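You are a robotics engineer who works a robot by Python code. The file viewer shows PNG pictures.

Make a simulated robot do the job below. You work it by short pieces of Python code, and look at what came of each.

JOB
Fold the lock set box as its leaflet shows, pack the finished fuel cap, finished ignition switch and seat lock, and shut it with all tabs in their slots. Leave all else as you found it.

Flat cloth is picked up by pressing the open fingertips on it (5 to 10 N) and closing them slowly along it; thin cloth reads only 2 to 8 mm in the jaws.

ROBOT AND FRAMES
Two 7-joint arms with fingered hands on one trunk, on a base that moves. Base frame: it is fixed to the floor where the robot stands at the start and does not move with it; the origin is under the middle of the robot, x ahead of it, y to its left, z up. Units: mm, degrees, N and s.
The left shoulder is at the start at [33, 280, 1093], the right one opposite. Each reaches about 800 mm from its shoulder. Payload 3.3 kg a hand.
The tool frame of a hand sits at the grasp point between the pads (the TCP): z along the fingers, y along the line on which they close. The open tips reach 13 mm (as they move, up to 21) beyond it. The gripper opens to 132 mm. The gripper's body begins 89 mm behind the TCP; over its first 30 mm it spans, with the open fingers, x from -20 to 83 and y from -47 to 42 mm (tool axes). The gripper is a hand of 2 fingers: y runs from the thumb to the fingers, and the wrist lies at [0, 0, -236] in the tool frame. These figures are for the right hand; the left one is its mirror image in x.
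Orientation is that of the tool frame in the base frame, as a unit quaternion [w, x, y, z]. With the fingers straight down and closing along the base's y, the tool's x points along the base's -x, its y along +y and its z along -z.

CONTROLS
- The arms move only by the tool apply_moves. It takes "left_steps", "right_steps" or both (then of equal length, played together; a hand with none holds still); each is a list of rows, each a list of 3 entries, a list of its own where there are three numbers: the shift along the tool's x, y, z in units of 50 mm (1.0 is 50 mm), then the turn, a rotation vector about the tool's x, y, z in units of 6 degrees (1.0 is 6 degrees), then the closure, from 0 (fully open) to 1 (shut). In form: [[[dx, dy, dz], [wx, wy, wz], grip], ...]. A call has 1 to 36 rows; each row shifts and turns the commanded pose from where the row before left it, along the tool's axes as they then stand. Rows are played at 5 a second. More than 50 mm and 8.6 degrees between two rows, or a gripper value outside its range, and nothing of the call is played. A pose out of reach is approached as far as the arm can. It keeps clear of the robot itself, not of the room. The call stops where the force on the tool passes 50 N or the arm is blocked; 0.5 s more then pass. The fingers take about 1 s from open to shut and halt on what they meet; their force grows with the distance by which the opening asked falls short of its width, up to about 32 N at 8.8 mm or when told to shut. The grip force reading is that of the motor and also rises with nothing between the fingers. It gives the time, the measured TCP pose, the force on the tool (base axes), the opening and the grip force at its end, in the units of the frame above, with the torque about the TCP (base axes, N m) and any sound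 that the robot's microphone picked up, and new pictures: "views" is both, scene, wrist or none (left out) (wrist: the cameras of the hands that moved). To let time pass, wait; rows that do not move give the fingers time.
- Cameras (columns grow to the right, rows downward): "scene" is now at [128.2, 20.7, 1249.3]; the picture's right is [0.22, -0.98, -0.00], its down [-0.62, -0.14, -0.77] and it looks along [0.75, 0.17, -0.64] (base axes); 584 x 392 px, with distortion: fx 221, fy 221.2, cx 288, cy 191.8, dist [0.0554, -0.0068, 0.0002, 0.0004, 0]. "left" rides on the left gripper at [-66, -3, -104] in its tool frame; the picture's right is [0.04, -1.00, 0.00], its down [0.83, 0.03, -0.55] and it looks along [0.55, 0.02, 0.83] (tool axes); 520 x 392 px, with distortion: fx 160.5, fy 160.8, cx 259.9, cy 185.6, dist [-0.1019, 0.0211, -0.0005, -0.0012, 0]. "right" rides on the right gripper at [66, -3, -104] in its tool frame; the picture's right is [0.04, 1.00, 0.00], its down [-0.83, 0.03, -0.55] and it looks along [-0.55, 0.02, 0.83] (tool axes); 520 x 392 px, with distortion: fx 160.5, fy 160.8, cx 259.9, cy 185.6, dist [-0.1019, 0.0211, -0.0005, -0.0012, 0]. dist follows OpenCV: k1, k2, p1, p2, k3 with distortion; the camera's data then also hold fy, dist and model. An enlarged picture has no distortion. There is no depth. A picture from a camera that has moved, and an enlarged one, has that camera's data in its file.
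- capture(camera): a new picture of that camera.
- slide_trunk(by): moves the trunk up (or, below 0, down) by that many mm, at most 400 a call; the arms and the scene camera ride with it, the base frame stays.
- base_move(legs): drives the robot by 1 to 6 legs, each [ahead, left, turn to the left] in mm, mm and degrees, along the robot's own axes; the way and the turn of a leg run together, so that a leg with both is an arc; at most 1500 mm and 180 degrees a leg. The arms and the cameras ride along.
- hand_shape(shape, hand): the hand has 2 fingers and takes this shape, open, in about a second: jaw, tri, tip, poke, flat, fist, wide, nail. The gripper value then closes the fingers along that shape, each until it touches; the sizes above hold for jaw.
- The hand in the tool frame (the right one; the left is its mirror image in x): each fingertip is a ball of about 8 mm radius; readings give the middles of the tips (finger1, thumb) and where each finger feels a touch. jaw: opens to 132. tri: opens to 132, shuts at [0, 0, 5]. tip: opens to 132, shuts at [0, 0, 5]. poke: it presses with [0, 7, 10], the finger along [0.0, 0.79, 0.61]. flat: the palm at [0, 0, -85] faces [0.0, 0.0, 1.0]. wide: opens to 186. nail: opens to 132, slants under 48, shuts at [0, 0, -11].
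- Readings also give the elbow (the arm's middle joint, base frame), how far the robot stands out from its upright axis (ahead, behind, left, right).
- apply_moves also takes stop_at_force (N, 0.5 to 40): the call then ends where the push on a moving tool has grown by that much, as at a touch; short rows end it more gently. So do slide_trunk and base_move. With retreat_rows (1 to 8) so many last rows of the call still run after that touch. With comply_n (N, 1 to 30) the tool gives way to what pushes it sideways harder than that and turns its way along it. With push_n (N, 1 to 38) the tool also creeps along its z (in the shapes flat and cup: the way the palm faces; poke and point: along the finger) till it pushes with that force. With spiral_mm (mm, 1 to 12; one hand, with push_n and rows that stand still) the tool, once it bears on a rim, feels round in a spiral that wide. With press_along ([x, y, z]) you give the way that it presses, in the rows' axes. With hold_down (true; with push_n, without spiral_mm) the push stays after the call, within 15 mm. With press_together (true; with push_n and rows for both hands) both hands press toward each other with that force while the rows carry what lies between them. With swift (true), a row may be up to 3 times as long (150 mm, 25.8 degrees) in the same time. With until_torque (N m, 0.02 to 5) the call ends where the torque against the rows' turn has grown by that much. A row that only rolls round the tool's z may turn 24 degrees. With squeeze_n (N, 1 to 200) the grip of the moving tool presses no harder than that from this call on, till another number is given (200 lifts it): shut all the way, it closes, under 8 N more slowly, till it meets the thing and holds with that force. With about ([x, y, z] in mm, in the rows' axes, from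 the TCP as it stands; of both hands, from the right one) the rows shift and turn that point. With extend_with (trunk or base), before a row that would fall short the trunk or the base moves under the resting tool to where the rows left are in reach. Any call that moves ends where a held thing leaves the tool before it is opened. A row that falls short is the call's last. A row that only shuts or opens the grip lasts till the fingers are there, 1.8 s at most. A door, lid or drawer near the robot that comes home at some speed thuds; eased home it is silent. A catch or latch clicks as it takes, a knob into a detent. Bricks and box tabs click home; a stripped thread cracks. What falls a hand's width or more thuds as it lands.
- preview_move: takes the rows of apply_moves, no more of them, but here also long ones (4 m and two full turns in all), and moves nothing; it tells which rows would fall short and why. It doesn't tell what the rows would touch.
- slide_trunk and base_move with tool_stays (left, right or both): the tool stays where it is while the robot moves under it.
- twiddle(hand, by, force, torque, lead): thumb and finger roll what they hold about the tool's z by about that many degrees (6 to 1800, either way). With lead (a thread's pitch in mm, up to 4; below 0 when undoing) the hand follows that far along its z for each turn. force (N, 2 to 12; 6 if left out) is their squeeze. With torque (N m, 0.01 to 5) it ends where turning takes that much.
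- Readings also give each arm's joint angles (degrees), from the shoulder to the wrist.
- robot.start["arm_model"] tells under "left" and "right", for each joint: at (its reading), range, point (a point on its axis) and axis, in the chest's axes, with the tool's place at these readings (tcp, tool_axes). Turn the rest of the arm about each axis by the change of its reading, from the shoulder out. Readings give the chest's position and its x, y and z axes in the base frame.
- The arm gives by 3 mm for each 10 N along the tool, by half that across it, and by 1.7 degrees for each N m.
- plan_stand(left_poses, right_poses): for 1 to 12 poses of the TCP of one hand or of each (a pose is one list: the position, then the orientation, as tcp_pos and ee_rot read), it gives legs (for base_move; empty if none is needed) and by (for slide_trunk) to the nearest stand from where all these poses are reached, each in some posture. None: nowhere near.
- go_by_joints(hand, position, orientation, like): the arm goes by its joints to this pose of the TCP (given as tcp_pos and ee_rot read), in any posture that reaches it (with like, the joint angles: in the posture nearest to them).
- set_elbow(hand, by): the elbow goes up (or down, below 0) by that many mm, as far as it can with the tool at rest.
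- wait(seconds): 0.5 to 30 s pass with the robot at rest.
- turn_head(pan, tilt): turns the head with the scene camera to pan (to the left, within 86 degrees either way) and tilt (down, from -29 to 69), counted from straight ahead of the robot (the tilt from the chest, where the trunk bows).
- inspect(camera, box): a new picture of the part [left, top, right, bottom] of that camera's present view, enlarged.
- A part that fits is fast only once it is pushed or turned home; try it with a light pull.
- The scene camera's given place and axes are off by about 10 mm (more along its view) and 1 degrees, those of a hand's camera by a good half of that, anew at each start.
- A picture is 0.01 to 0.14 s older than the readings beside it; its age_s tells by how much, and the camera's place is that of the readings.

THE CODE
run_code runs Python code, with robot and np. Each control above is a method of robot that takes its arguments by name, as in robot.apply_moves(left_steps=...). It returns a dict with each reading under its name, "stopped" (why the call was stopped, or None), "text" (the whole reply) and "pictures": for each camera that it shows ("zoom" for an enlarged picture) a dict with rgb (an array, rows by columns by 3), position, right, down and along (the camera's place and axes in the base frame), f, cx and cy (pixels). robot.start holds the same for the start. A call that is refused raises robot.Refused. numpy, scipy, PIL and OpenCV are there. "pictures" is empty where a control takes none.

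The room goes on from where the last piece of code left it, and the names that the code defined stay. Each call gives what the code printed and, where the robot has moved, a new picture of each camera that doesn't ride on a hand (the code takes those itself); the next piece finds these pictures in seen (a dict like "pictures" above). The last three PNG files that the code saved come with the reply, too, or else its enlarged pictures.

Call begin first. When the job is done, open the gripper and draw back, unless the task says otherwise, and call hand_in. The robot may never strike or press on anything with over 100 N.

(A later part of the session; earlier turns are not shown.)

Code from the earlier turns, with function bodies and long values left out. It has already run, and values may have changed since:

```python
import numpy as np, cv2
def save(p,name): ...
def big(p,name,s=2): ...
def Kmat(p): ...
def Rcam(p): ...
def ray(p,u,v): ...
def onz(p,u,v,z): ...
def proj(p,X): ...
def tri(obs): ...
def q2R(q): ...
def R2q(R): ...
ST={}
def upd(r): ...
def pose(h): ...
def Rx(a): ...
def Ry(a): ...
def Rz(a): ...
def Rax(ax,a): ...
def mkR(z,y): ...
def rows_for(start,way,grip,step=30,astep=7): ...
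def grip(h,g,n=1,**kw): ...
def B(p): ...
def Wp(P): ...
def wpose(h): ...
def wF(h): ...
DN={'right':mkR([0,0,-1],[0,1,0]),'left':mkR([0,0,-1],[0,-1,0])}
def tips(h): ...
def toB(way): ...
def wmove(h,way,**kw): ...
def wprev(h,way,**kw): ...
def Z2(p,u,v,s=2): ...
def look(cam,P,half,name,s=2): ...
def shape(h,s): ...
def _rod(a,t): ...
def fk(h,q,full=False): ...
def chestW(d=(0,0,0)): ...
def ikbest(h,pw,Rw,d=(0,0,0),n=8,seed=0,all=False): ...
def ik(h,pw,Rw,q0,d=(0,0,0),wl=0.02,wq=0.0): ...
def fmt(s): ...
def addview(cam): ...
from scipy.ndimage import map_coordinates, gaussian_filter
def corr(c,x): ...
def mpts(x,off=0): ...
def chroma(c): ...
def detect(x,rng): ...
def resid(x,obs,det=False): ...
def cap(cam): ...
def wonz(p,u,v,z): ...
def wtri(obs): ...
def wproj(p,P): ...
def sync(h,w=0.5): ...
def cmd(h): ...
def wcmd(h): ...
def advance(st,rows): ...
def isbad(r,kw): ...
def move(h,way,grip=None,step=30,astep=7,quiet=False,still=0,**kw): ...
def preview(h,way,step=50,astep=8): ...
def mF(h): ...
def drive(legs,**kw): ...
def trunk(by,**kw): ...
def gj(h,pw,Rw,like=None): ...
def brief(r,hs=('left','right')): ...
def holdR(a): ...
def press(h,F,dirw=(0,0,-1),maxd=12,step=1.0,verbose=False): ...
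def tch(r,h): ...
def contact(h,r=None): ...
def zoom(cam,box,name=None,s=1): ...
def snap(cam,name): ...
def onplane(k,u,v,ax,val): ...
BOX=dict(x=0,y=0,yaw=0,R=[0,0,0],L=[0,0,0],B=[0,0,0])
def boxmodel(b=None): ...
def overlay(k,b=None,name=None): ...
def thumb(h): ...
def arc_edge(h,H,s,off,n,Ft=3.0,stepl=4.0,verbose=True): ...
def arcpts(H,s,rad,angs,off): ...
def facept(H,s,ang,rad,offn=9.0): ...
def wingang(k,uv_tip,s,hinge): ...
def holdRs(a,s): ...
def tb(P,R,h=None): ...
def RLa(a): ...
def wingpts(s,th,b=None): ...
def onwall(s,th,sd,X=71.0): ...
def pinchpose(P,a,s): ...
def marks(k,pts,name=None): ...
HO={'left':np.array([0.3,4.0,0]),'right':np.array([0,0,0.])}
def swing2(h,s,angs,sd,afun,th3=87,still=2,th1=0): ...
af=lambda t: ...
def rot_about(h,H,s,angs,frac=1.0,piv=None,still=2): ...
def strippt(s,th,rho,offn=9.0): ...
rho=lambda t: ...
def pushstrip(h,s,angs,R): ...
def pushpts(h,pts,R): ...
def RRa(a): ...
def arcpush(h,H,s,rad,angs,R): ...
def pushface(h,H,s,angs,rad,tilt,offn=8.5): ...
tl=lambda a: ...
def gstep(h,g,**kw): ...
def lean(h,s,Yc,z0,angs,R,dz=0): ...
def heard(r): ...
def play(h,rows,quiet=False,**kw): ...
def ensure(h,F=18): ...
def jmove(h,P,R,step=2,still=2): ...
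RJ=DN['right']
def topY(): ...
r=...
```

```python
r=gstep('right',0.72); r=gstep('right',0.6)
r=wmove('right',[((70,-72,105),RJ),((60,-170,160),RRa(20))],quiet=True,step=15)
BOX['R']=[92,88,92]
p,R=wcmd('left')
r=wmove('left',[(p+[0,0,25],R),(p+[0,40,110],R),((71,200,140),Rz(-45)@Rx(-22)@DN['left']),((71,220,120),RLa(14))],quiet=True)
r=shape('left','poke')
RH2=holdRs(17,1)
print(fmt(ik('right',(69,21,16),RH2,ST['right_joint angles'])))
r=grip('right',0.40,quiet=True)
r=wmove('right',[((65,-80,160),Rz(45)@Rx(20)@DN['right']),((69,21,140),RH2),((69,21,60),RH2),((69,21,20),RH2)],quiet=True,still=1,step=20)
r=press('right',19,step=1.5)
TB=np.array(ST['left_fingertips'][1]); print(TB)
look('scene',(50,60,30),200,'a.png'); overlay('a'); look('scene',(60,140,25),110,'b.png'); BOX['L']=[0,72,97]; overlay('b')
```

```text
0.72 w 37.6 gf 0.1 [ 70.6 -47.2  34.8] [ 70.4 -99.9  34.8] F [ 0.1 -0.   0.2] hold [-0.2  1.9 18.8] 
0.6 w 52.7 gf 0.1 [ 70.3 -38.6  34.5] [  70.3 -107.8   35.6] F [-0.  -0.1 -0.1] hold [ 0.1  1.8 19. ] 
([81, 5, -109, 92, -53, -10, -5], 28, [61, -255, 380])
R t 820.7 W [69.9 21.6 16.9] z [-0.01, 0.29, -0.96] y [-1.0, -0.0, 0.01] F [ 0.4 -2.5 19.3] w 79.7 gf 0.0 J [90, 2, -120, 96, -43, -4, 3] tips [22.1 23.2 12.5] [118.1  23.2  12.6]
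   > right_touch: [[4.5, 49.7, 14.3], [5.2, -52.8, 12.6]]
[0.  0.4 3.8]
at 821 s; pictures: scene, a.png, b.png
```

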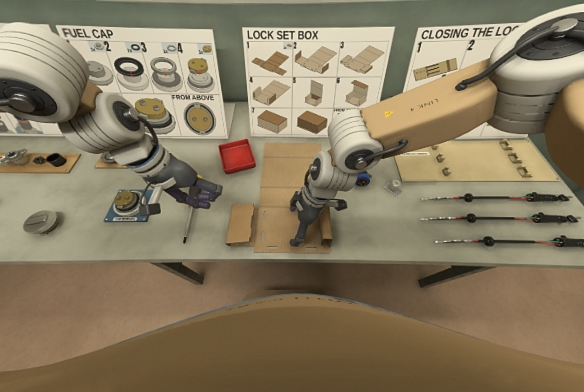

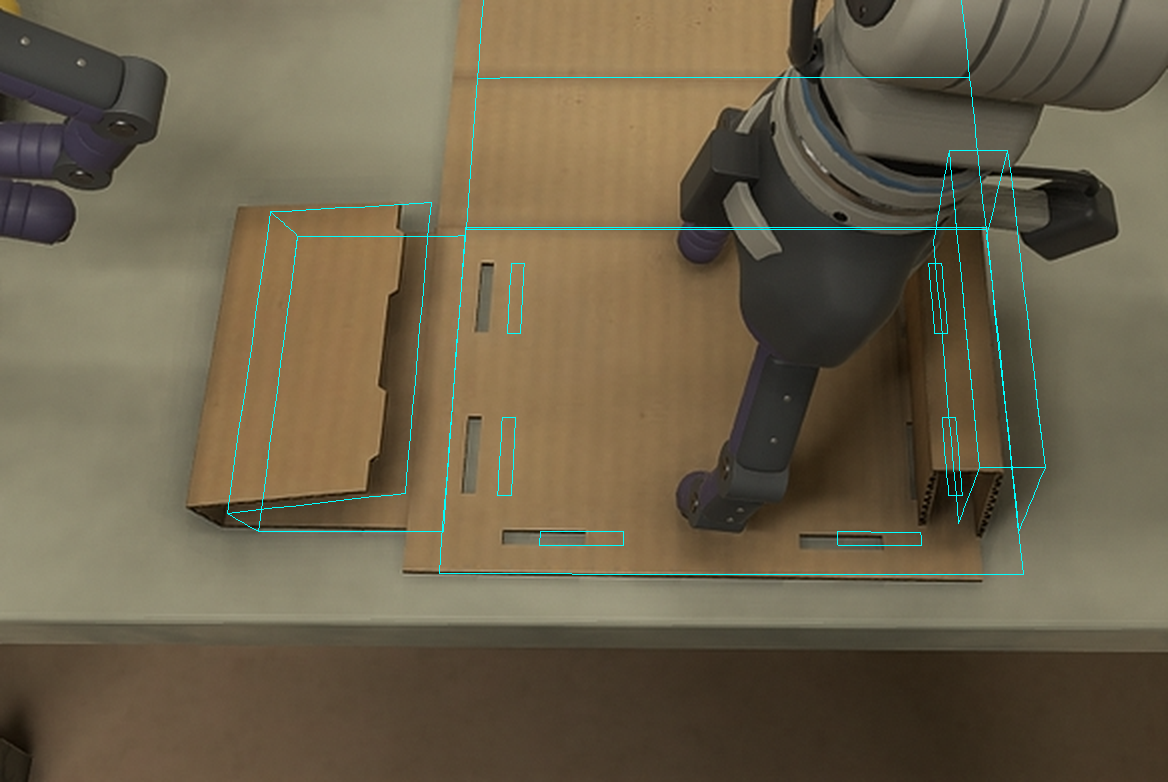

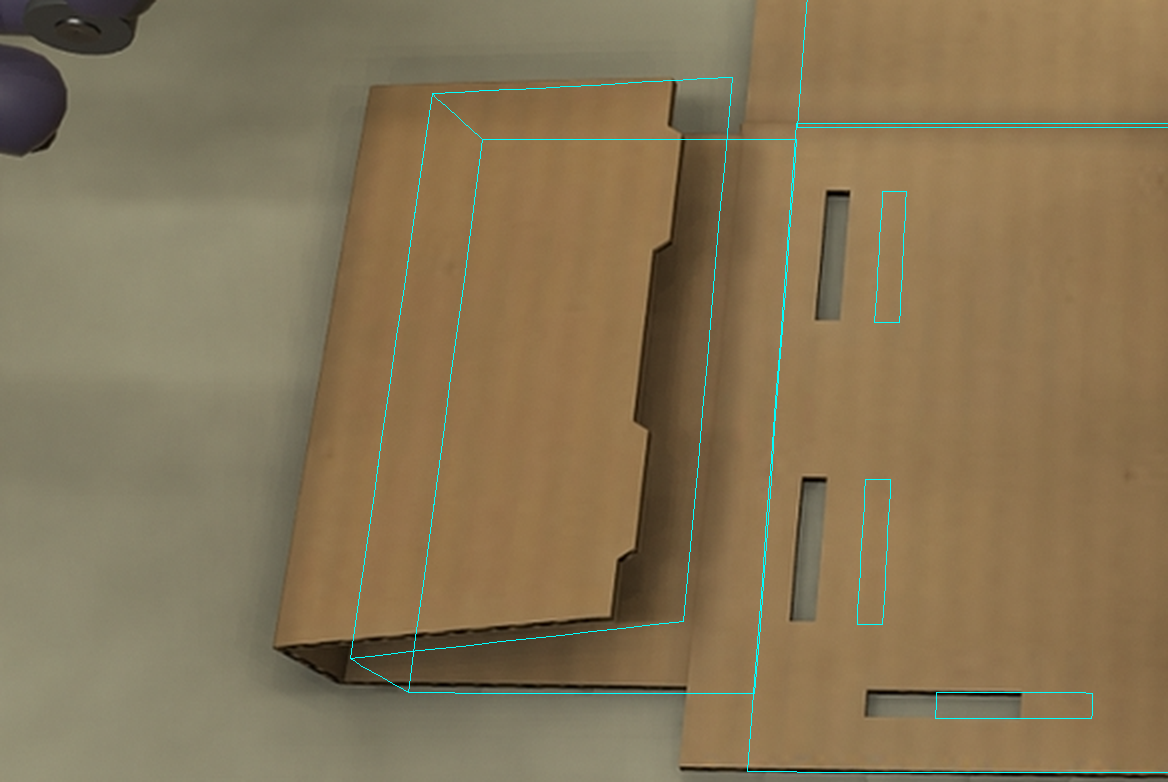

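```python
import inspect as _i
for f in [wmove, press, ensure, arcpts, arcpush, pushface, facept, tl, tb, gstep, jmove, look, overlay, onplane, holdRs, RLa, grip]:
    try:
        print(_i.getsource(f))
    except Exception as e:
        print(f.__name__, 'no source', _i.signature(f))
print(BOX, TB, HO)
print(wpose('left'), wpose('right'))
```

```text
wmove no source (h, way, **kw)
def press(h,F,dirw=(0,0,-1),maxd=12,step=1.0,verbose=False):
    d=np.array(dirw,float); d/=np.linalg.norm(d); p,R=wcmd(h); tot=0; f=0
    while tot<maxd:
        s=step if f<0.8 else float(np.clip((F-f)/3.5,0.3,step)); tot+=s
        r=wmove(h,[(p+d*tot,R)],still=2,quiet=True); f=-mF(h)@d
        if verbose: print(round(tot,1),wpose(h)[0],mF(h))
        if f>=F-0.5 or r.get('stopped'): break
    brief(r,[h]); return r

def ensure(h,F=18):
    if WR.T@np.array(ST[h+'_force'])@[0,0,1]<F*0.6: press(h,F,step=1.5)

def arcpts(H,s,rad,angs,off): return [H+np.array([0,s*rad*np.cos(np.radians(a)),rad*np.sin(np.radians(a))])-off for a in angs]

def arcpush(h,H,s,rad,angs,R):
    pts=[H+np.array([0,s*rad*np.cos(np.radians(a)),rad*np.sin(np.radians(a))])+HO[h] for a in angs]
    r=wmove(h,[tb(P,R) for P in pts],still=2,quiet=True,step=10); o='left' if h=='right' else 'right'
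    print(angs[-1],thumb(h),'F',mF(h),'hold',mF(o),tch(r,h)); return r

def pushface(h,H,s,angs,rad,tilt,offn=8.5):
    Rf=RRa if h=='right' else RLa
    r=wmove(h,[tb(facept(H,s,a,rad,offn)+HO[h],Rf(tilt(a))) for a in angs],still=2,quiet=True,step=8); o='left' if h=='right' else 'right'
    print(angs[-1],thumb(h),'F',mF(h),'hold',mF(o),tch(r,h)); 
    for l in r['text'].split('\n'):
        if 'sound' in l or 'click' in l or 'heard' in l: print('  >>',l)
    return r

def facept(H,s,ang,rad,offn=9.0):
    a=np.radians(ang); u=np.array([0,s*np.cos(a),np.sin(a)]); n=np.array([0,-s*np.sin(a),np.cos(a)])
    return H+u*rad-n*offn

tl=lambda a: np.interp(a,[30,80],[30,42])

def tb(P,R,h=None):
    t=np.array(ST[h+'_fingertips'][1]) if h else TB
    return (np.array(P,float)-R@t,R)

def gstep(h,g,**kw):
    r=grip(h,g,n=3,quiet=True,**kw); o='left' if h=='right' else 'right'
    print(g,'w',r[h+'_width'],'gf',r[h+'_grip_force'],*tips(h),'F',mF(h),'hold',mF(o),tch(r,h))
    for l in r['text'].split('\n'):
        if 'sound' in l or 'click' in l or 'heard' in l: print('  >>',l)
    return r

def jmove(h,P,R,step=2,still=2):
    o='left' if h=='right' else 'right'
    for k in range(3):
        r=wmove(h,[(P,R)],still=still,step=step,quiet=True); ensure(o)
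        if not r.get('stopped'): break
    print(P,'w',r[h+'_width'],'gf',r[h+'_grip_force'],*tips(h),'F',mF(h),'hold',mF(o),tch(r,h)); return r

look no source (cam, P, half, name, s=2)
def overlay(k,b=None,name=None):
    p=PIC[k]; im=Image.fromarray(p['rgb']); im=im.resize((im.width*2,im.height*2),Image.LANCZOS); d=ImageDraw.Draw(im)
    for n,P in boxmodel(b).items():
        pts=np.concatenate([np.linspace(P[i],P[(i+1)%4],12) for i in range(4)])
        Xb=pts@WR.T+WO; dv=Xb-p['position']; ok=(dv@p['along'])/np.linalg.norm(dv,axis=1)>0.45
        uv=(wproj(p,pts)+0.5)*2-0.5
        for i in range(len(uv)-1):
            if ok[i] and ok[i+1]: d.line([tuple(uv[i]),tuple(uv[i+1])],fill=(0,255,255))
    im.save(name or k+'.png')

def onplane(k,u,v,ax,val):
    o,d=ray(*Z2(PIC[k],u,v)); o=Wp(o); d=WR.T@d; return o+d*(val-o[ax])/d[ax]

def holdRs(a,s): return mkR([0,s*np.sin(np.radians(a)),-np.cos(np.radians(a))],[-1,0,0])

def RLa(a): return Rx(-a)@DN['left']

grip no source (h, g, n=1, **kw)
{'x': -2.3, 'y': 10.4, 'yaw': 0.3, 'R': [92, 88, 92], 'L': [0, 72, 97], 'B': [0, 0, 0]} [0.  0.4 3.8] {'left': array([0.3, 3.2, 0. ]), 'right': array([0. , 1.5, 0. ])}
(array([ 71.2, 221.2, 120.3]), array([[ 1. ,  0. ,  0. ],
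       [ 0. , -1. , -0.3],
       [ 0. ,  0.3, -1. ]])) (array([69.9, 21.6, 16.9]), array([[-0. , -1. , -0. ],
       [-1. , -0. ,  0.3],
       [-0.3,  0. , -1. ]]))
at 821 s; pictures: none, as the robot has not moved
```

```python
BOX.update(x=-2.5,y=23.3,yaw=-0.7)
look('scene',[65,60,20],170,'a.png'); overlay('a')
look('left',[65,150,20],110,'b.png'); overlay('b')
```

```text
at 821 s; pictures: a.png, b.png
```

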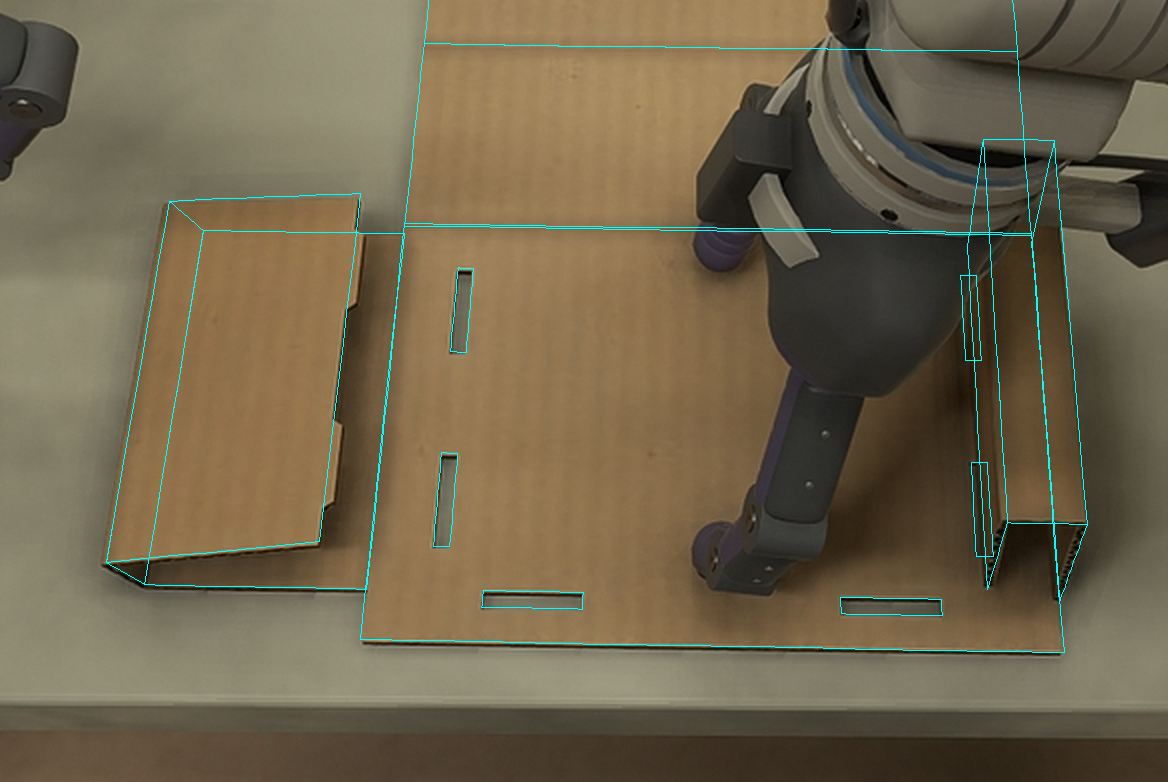

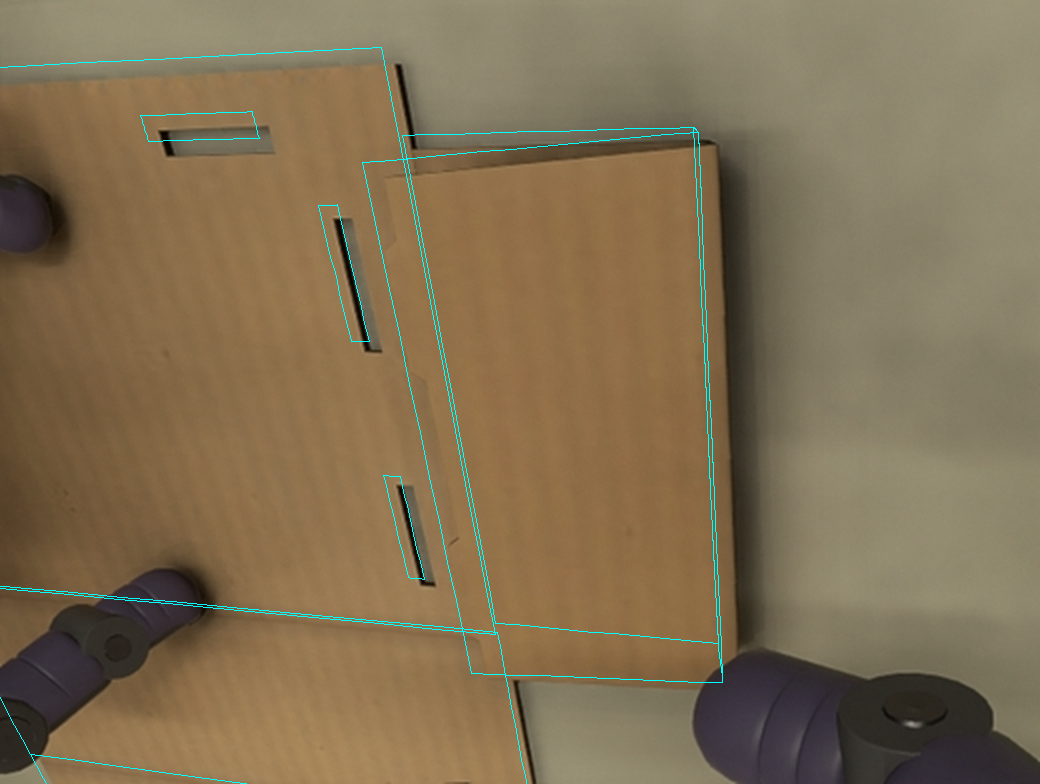

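```python
H1=np.array([71,119.4,1.5]); R=RLa(14)
ensure('right')
r=wmove('left',[tb([71,212,50],R),tb([71,207,12],R)],still=2,quiet=True); print(thumb('left'),mF('left'),tch(r,'left'))
for y in (200,197,195,193,191.5,190,189):
    r=wmove('left',[tb([71,y,11],R)],still=2,quiet=True); print(y,thumb('left'),mF('left'),'hold',mF('right'),tch(r,'left'))
    if mF('left')[1]>3.6: break
look('scene',[65,120,20],110,'a.png'); overlay('a')
```

```text
[ 70.5 208.3  13. ] [ 0.3 -0.2  0.1] 
200 [ 72.  202.1  12.9] [-0.   0.1  0.3] hold [ 0.4 -1.6 19.2] 
197 [ 70.9 197.8  12.8] [-0.2  0.7 -0. ] hold [ 0.8 -2.1 19.7] left_touch: [-, [0.5, 6.6, 4.1]]
195 [ 70.6 198.    8.5] [0.  1.4 0.1] hold [ 1.  -2.4 19.5] left_touch: [-, [0.4, 5.9, 5.1]]
193 [ 71.2 194.3  10.6] [ 0.2  2.5 -0. ] hold [ 0.7 -2.  19.3] left_touch: [-, [-0.3, 7.5, 5.7]]
191.5 [ 70.8 193.1   9.5] [0.3 3.5 0.4] hold [ 0.2 -2.7 19.4] left_touch: [-, [-0.8, 5.3, 6.7]]
190 [ 71.3 193.1  10.7] [0.2 4.4 0.6] hold [ 0.4 -3.1 20.2] left_touch: [-, [-0.1, 6.0, 6.8]]
at 828 s; pictures: scene, a.png
```

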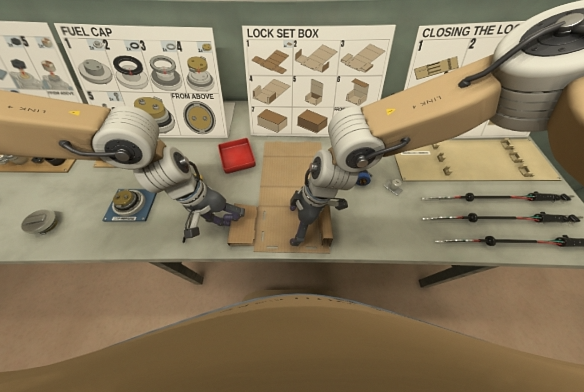

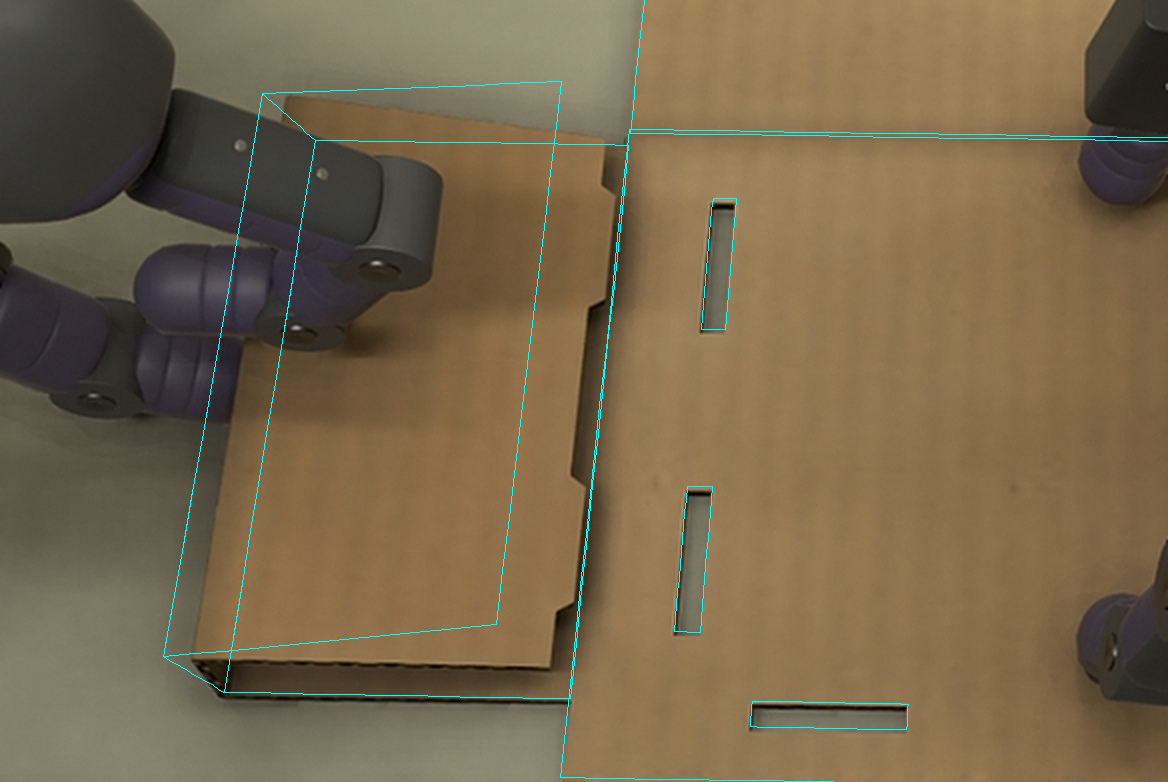

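```python
r=arcpush('left',H1,1,67.3,[10,14,18,22,26,30,34,38,42,46,49,52],R)
r=upd(robot.wait(seconds=3)); print(mF('left'))
look('scene',[65,120,20],110,'a.png')
look('left',[65,130,30],90,'b.png')
```

```text
52 [ 74.  164.3  60.4] F [-0.4  7.8  6.2] hold [ 1.2 -2.5 19.8] left_touch: [-, [-3.6, 9.3, 9.6]]
[-0.6  8.   7.6]
at 834 s; pictures: scene, a.png, b.png
```

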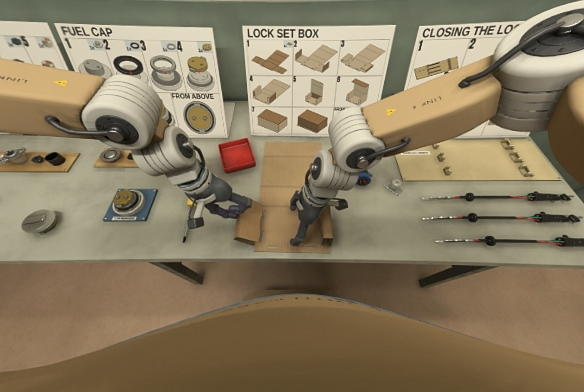

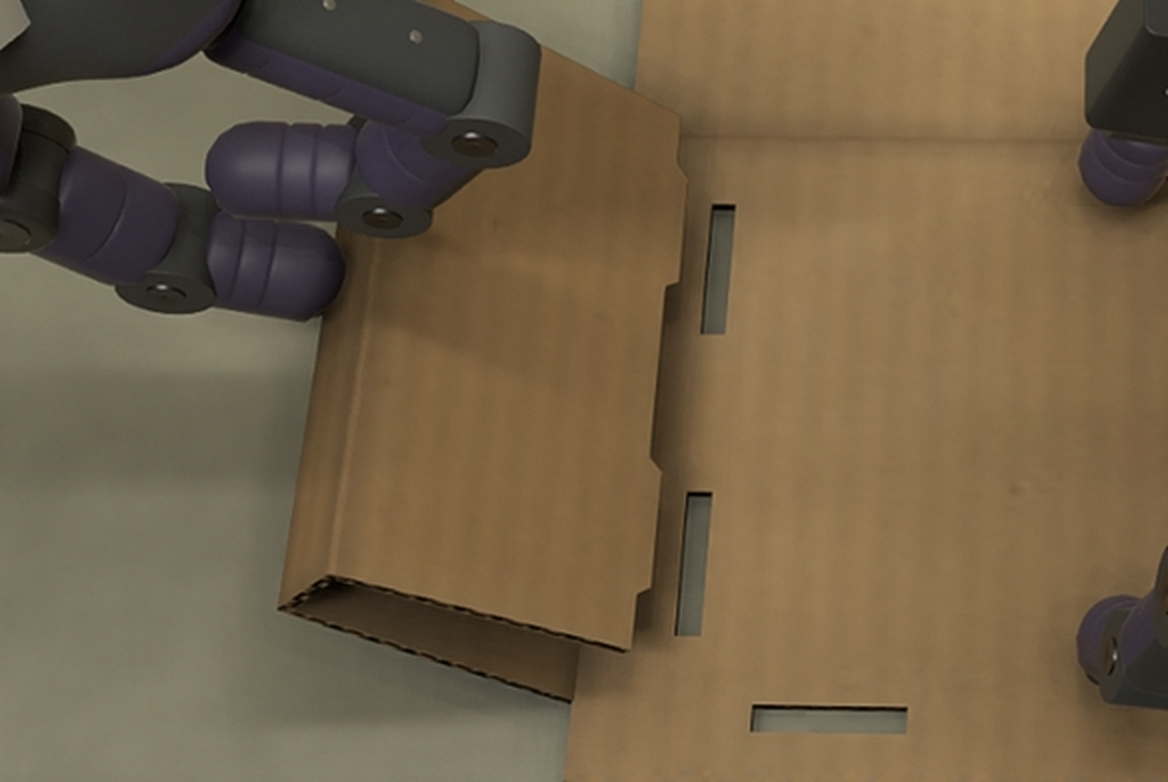

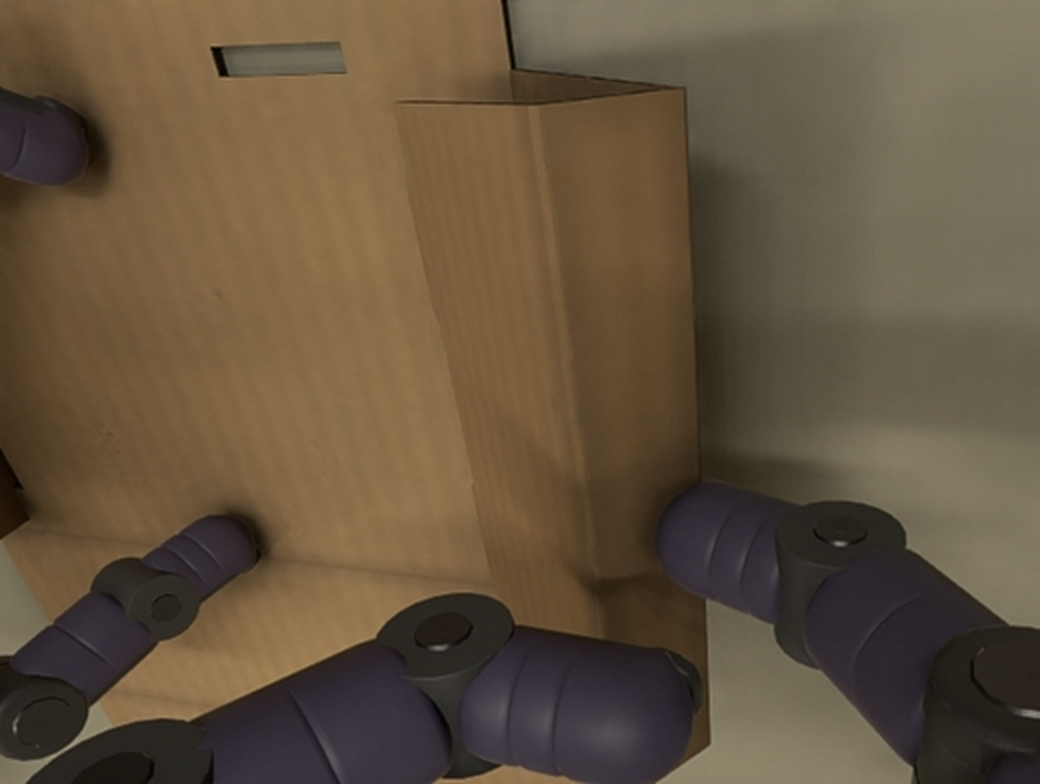

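```python
def polar(H,s,rad,a): return H+np.array([0,s*rad*np.cos(np.radians(a)),rad*np.sin(np.radians(a))])
r=wmove('left',[tb(polar(H1,1,73,50)+HO['left'],R),tb(polar(H1,1,82,46)+HO['left'],R),tb(polar(H1,1,90,35)+HO['left'],RLa(22)),tb(polar(H1,1,90,10)+HO['left'],RLa(30))],still=2,quiet=True,step=8)
print(thumb('left'),mF('left'),mF('right'),r['stopped'])
BOX['L']=[26,78,97]
look('scene',[65,120,20],110,'a.png'); overlay('a')
print(facept(H1,1,22,46,8.5))
```

```text
[ 71.2 212.7  18.3] [ 0.2  0.3 -0.2] [ 0.2 -2.3 17.9] None
[ 71.  165.2  10.9]
at 837 s; pictures: scene, a.png
```

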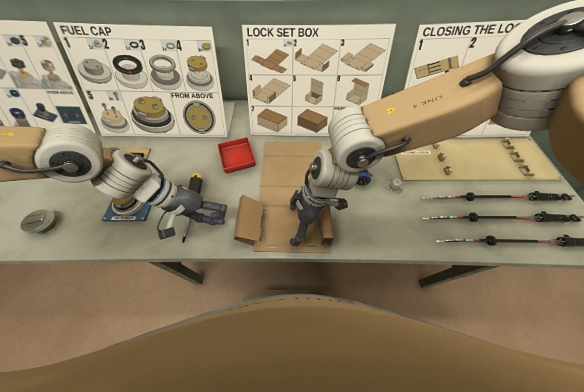

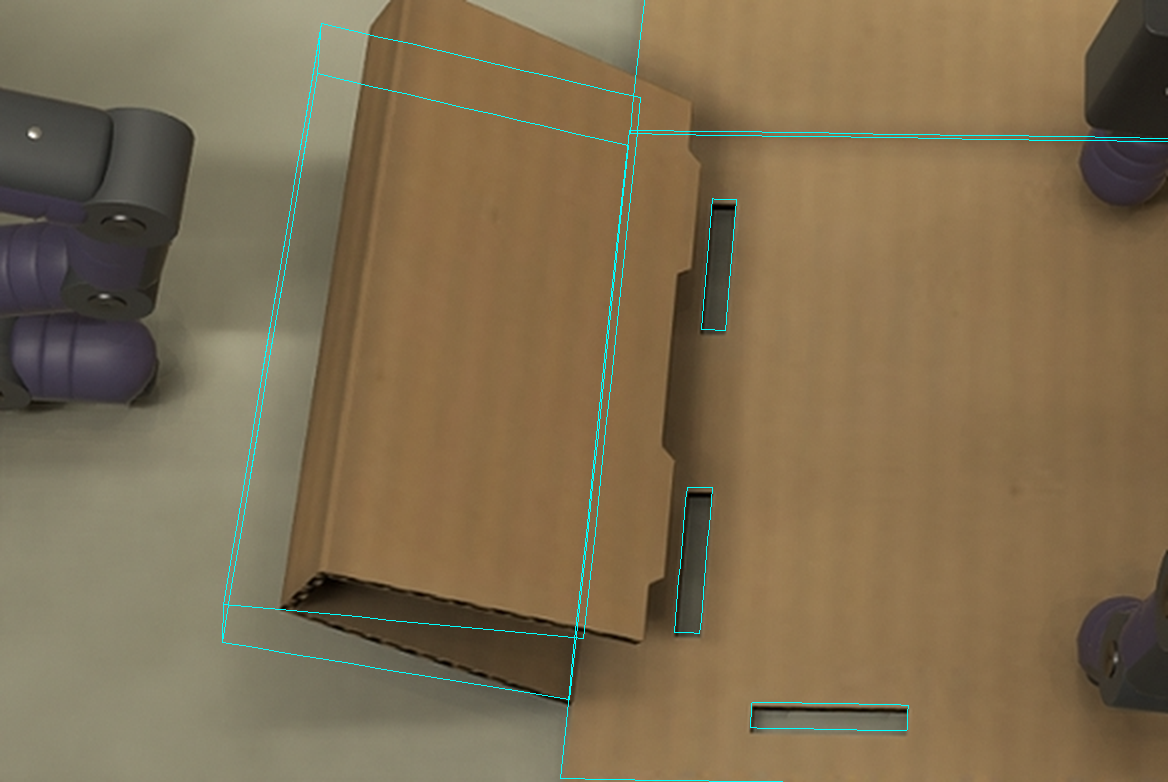

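```python
def wingangles(k,px,X=14.0,s=1):
    P=[onplane(k,u,v,0,X) for u,v in px]
    out=[]; prev=0
    for a,b in zip(P[:-1],P[1:]):
        d=b-a; ang=np.degrees(np.arctan2(d[2],s*d[1]))%360; out.append((round(ang-prev,1),round(np.linalg.norm(d),1))); prev=ang
    return np.round(P,1),out
print(wingangles('a',[(571,703),(281,607),(324,573)],13.9))
print(onplane('a',641,641,0,16.3), onplane('a',571,703,2,1.5))
```

```text
(array([[ 13.9, 120.5,  -2. ],
       [ 13.9, 162.2,  47.5],
       [ 13.9, 151.6,  63.7]]), [(np.float64(49.8), np.float64(64.7)), (np.float64(73.4), np.float64(19.4))])
[ 16.3 104.7  24.7] [ 12.8 119.9   1.5]
at 837 s; pictures: none, as the robot has not moved
```

```python
r=wmove('left',[tb(facept(H1,1,30,60,12)+HO['left'],RLa(30)),tb(facept(H1,1,40,46,8.5)+HO['left'],RLa(tl(40)))],still=2,quiet=True,step=8); print(thumb('left'),mF('left'),tch(r,'left'))
r=pushface('left',H1,1,[44,48,52,56,60],46,tl)
look('scene',[65,120,20],110,'a.png')
r=pushface('left',H1,1,[65,70,75,80],46,tl)
look('scene',[65,120,20],110,'b.png')
```

```text
[ 71.1 165.   25. ] [-0.6  3.1  1.7] left_touch: [[0.0, 32.4, -17.5], -]
60 [ 72.9 155.8  34.2] F [-0.2  3.1 -1.3] hold [ 0.3 -2.7 19.9] left_touch: [-, [0.2, 6.3, 6.0]]
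80 [ 72.5 139.8  44.9] F [-0.4  2.9 -2.7] hold [ 0.4 -2.4 19.1] left_touch: [-, [0.5, 6.8, 7.9]]
at 843 s; pictures: scene, a.png, b.png
```

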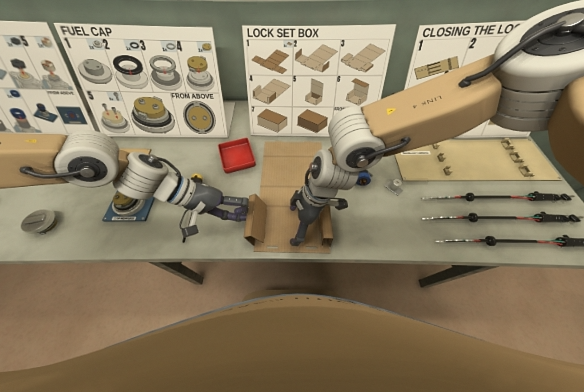

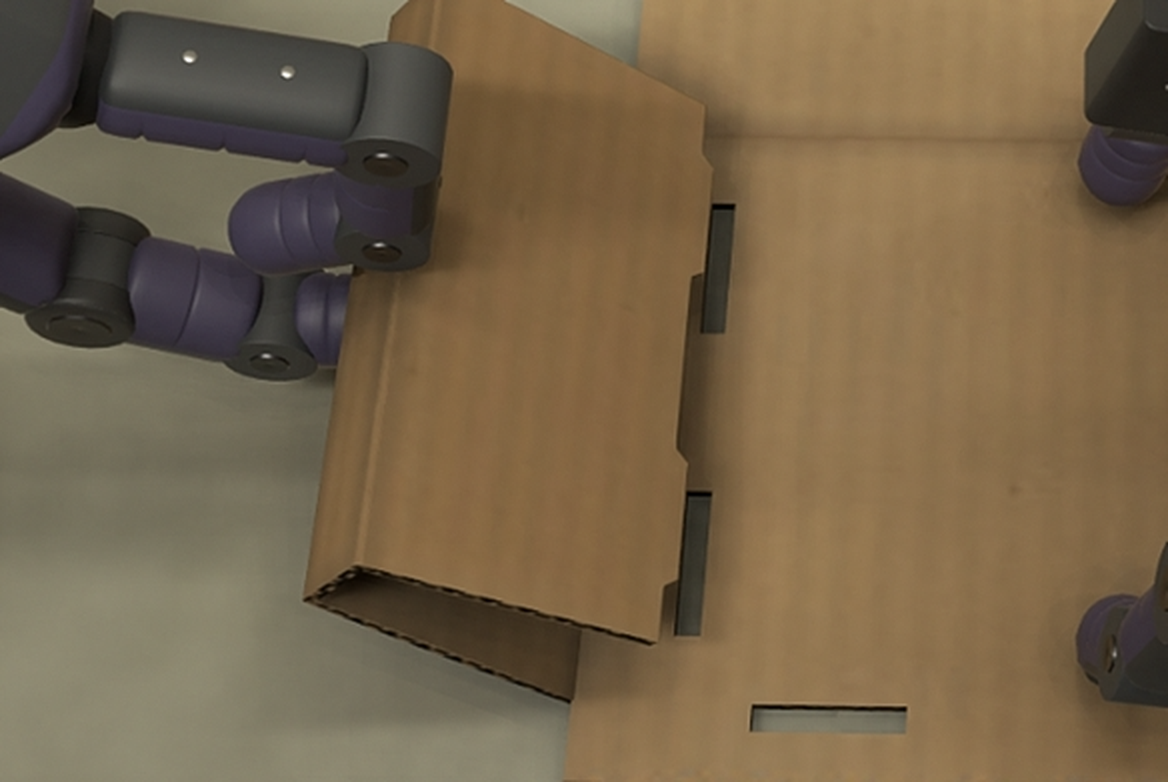

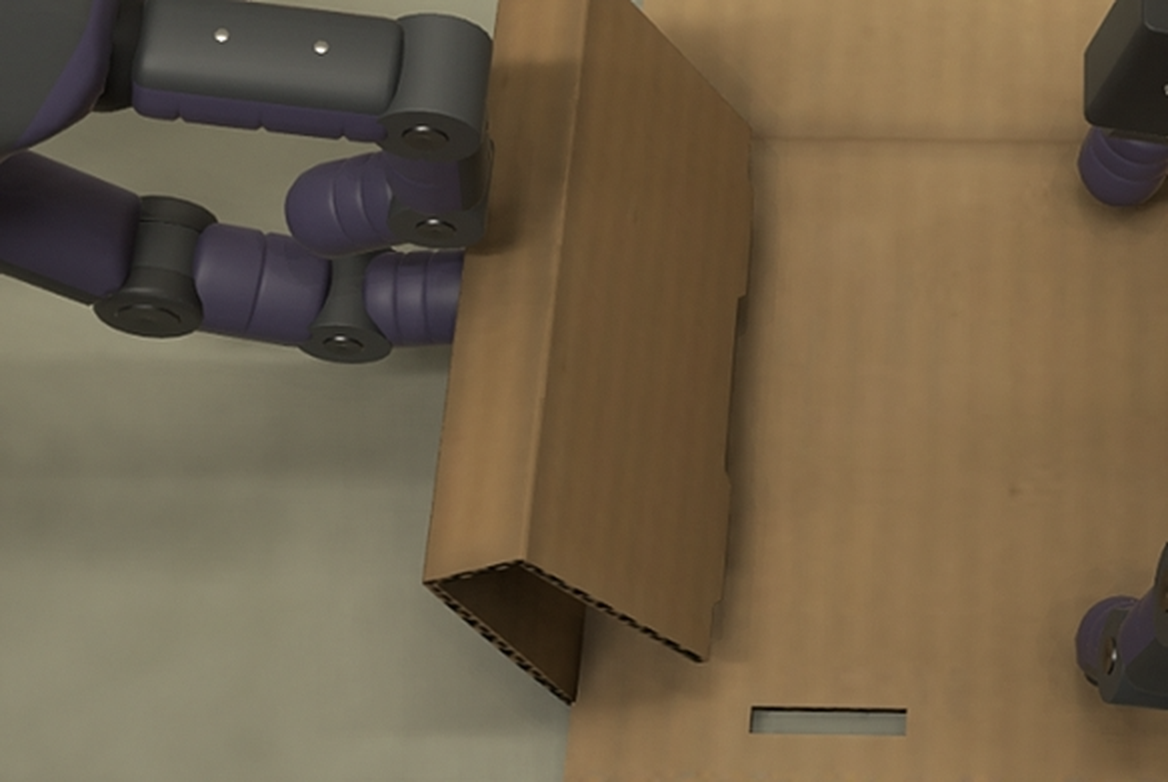

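```python
r=pushface('left',H1,1,[85,90,94,98,101],46,tl)
look('scene',[65,110,20],100,'a.png')
print(heard(r))
```

```text
101 [ 72.5 123.3  48.9] F [ 0.   4.2 -1.2] hold [ 0.1 -2.6 19.1] left_touch: [-, [-3.1, 2.0, 14.3]]
[]
at 844 s; pictures: scene, a.png
```

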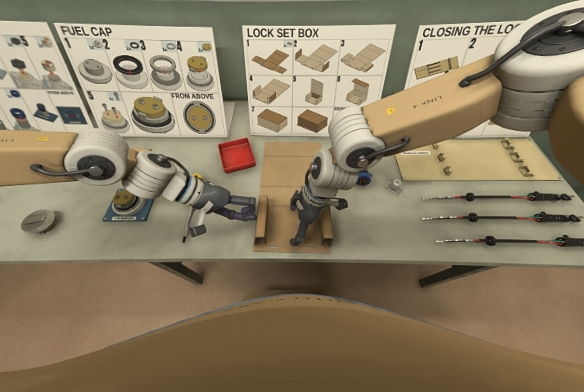

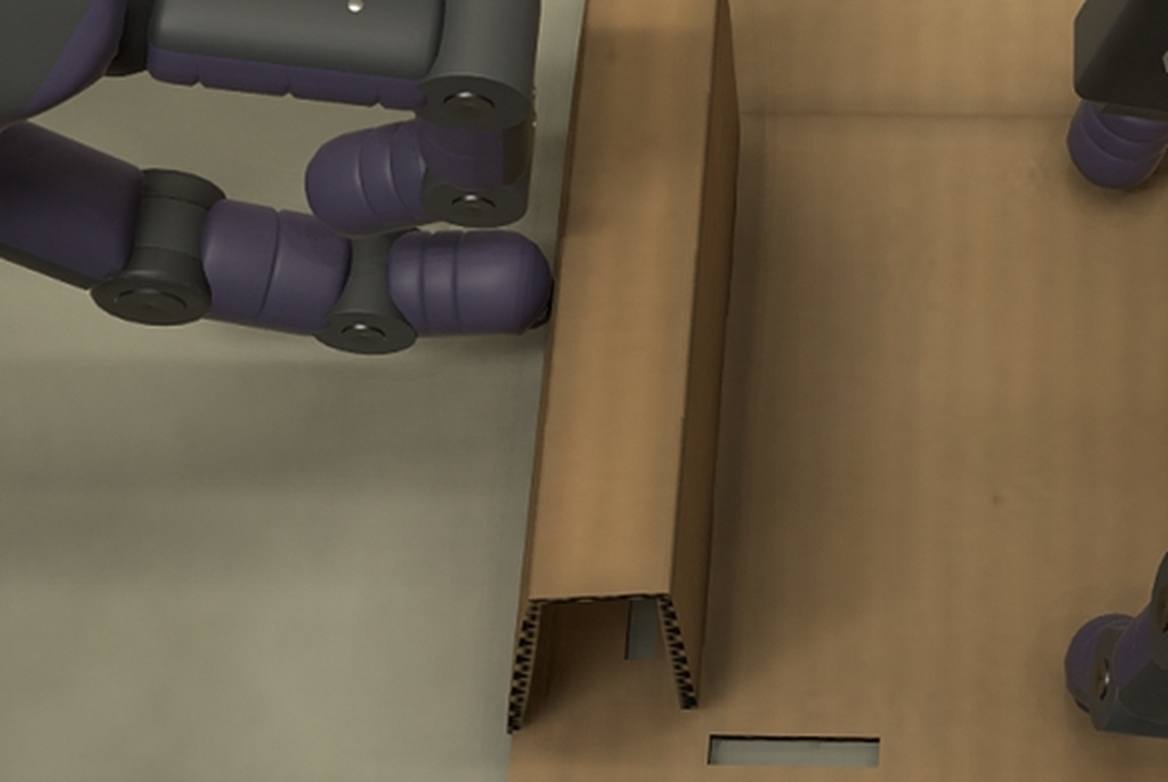

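```python
r=pushface('left',H1,1,[104,107],46,tl)
r=upd(robot.wait(seconds=7)); print(mF('left'),heard(r))
look('scene',[65,110,20],100,'a.png')
r=pushface('left',H1,1,[100,92,84,76,68],46,tl)
r=wmove('left',[tb([71,175,60],RLa(35)),tb([71,185,110],RLa(20))],still=2,quiet=True)
look('scene',[65,110,20],100,'b.png')
```

```text
107 [ 72.2 118.9  47.3] F [-0.2  4.8 -0.1] hold [ 0.3 -2.8 19.4] left_touch: [-, [-3.4, 1.8, 14.4]]
[0.1 2.5 0.4] []
68 [ 72.2 147.4  40.7] F [0.  0.3 0.1] hold [ 0.3 -2.  19.5]
at 855 s; pictures: scene, a.png, b.png
```

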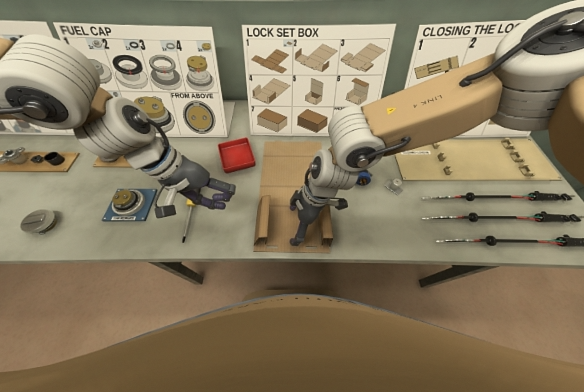

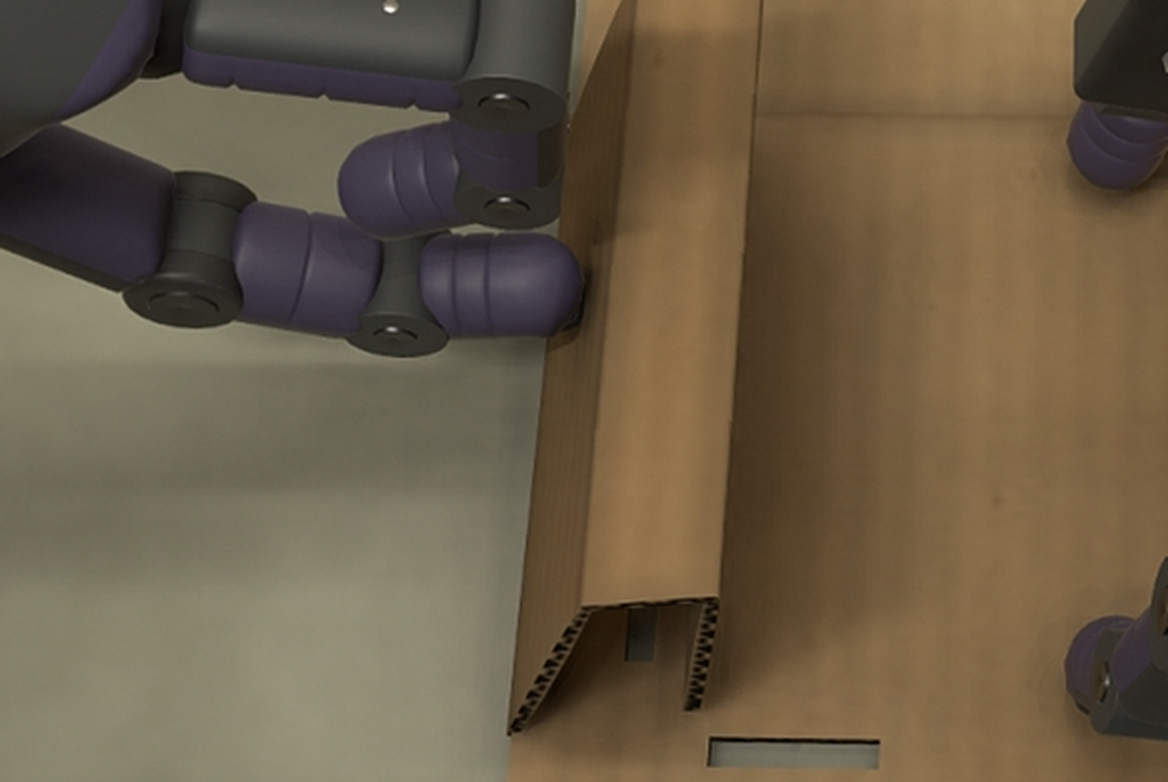

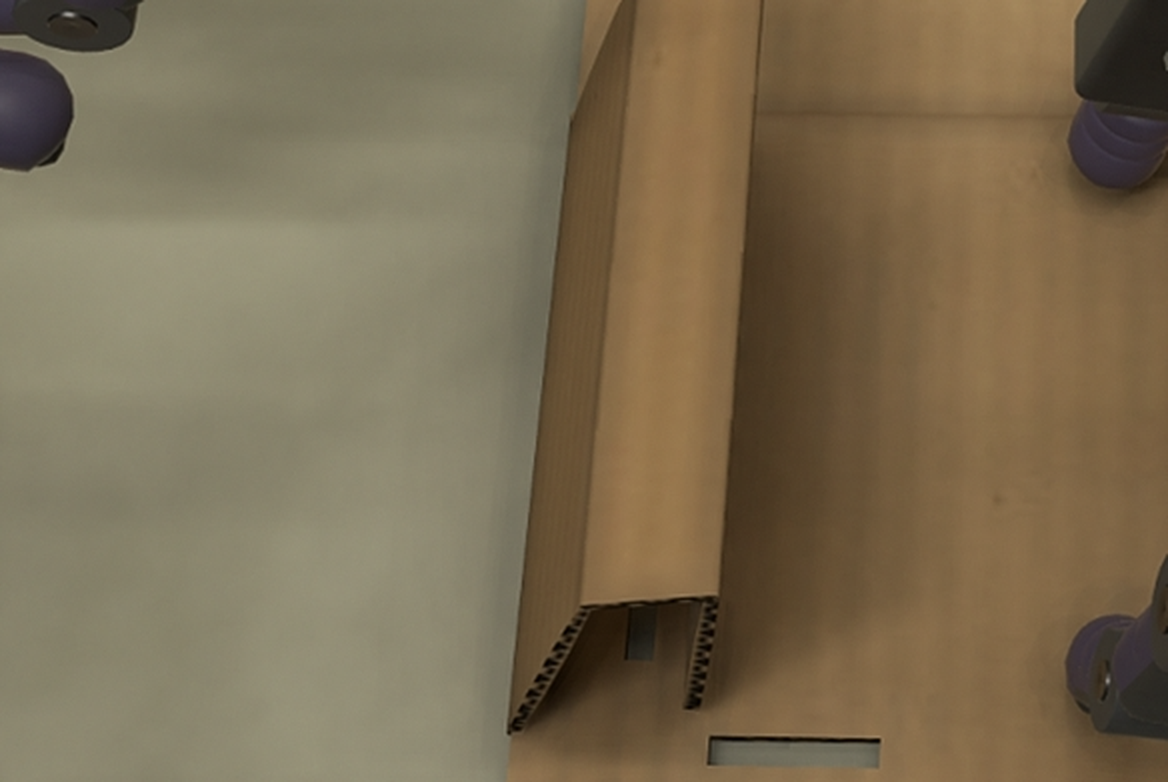

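```python
r=upd(robot.wait(seconds=2)); print(heard(r))
look('scene',[65,110,20],100,'a.png')
look('left',[65,110,20],100,'b.png')
look('right',[65,100,20],100,'c.png')
print(wingangles('a',[(516,730),(584,607),(714,599),(694,708)],13.9))
```

```text
[]
(array([[ 13.9, 119.6,  -0.6],
       [ 13.9, 101.1,  57.6],
       [ 13.9,  81.2,  61.3],
       [ 13.9,  89.1,  11.2]]), [(np.float64(107.6), np.float64(61.0)), (np.float64(61.7), np.float64(20.3)), (np.float64(109.6), np.float64(50.8))])
at 857 s; pictures: scene, a.png, b.png, c.png
```

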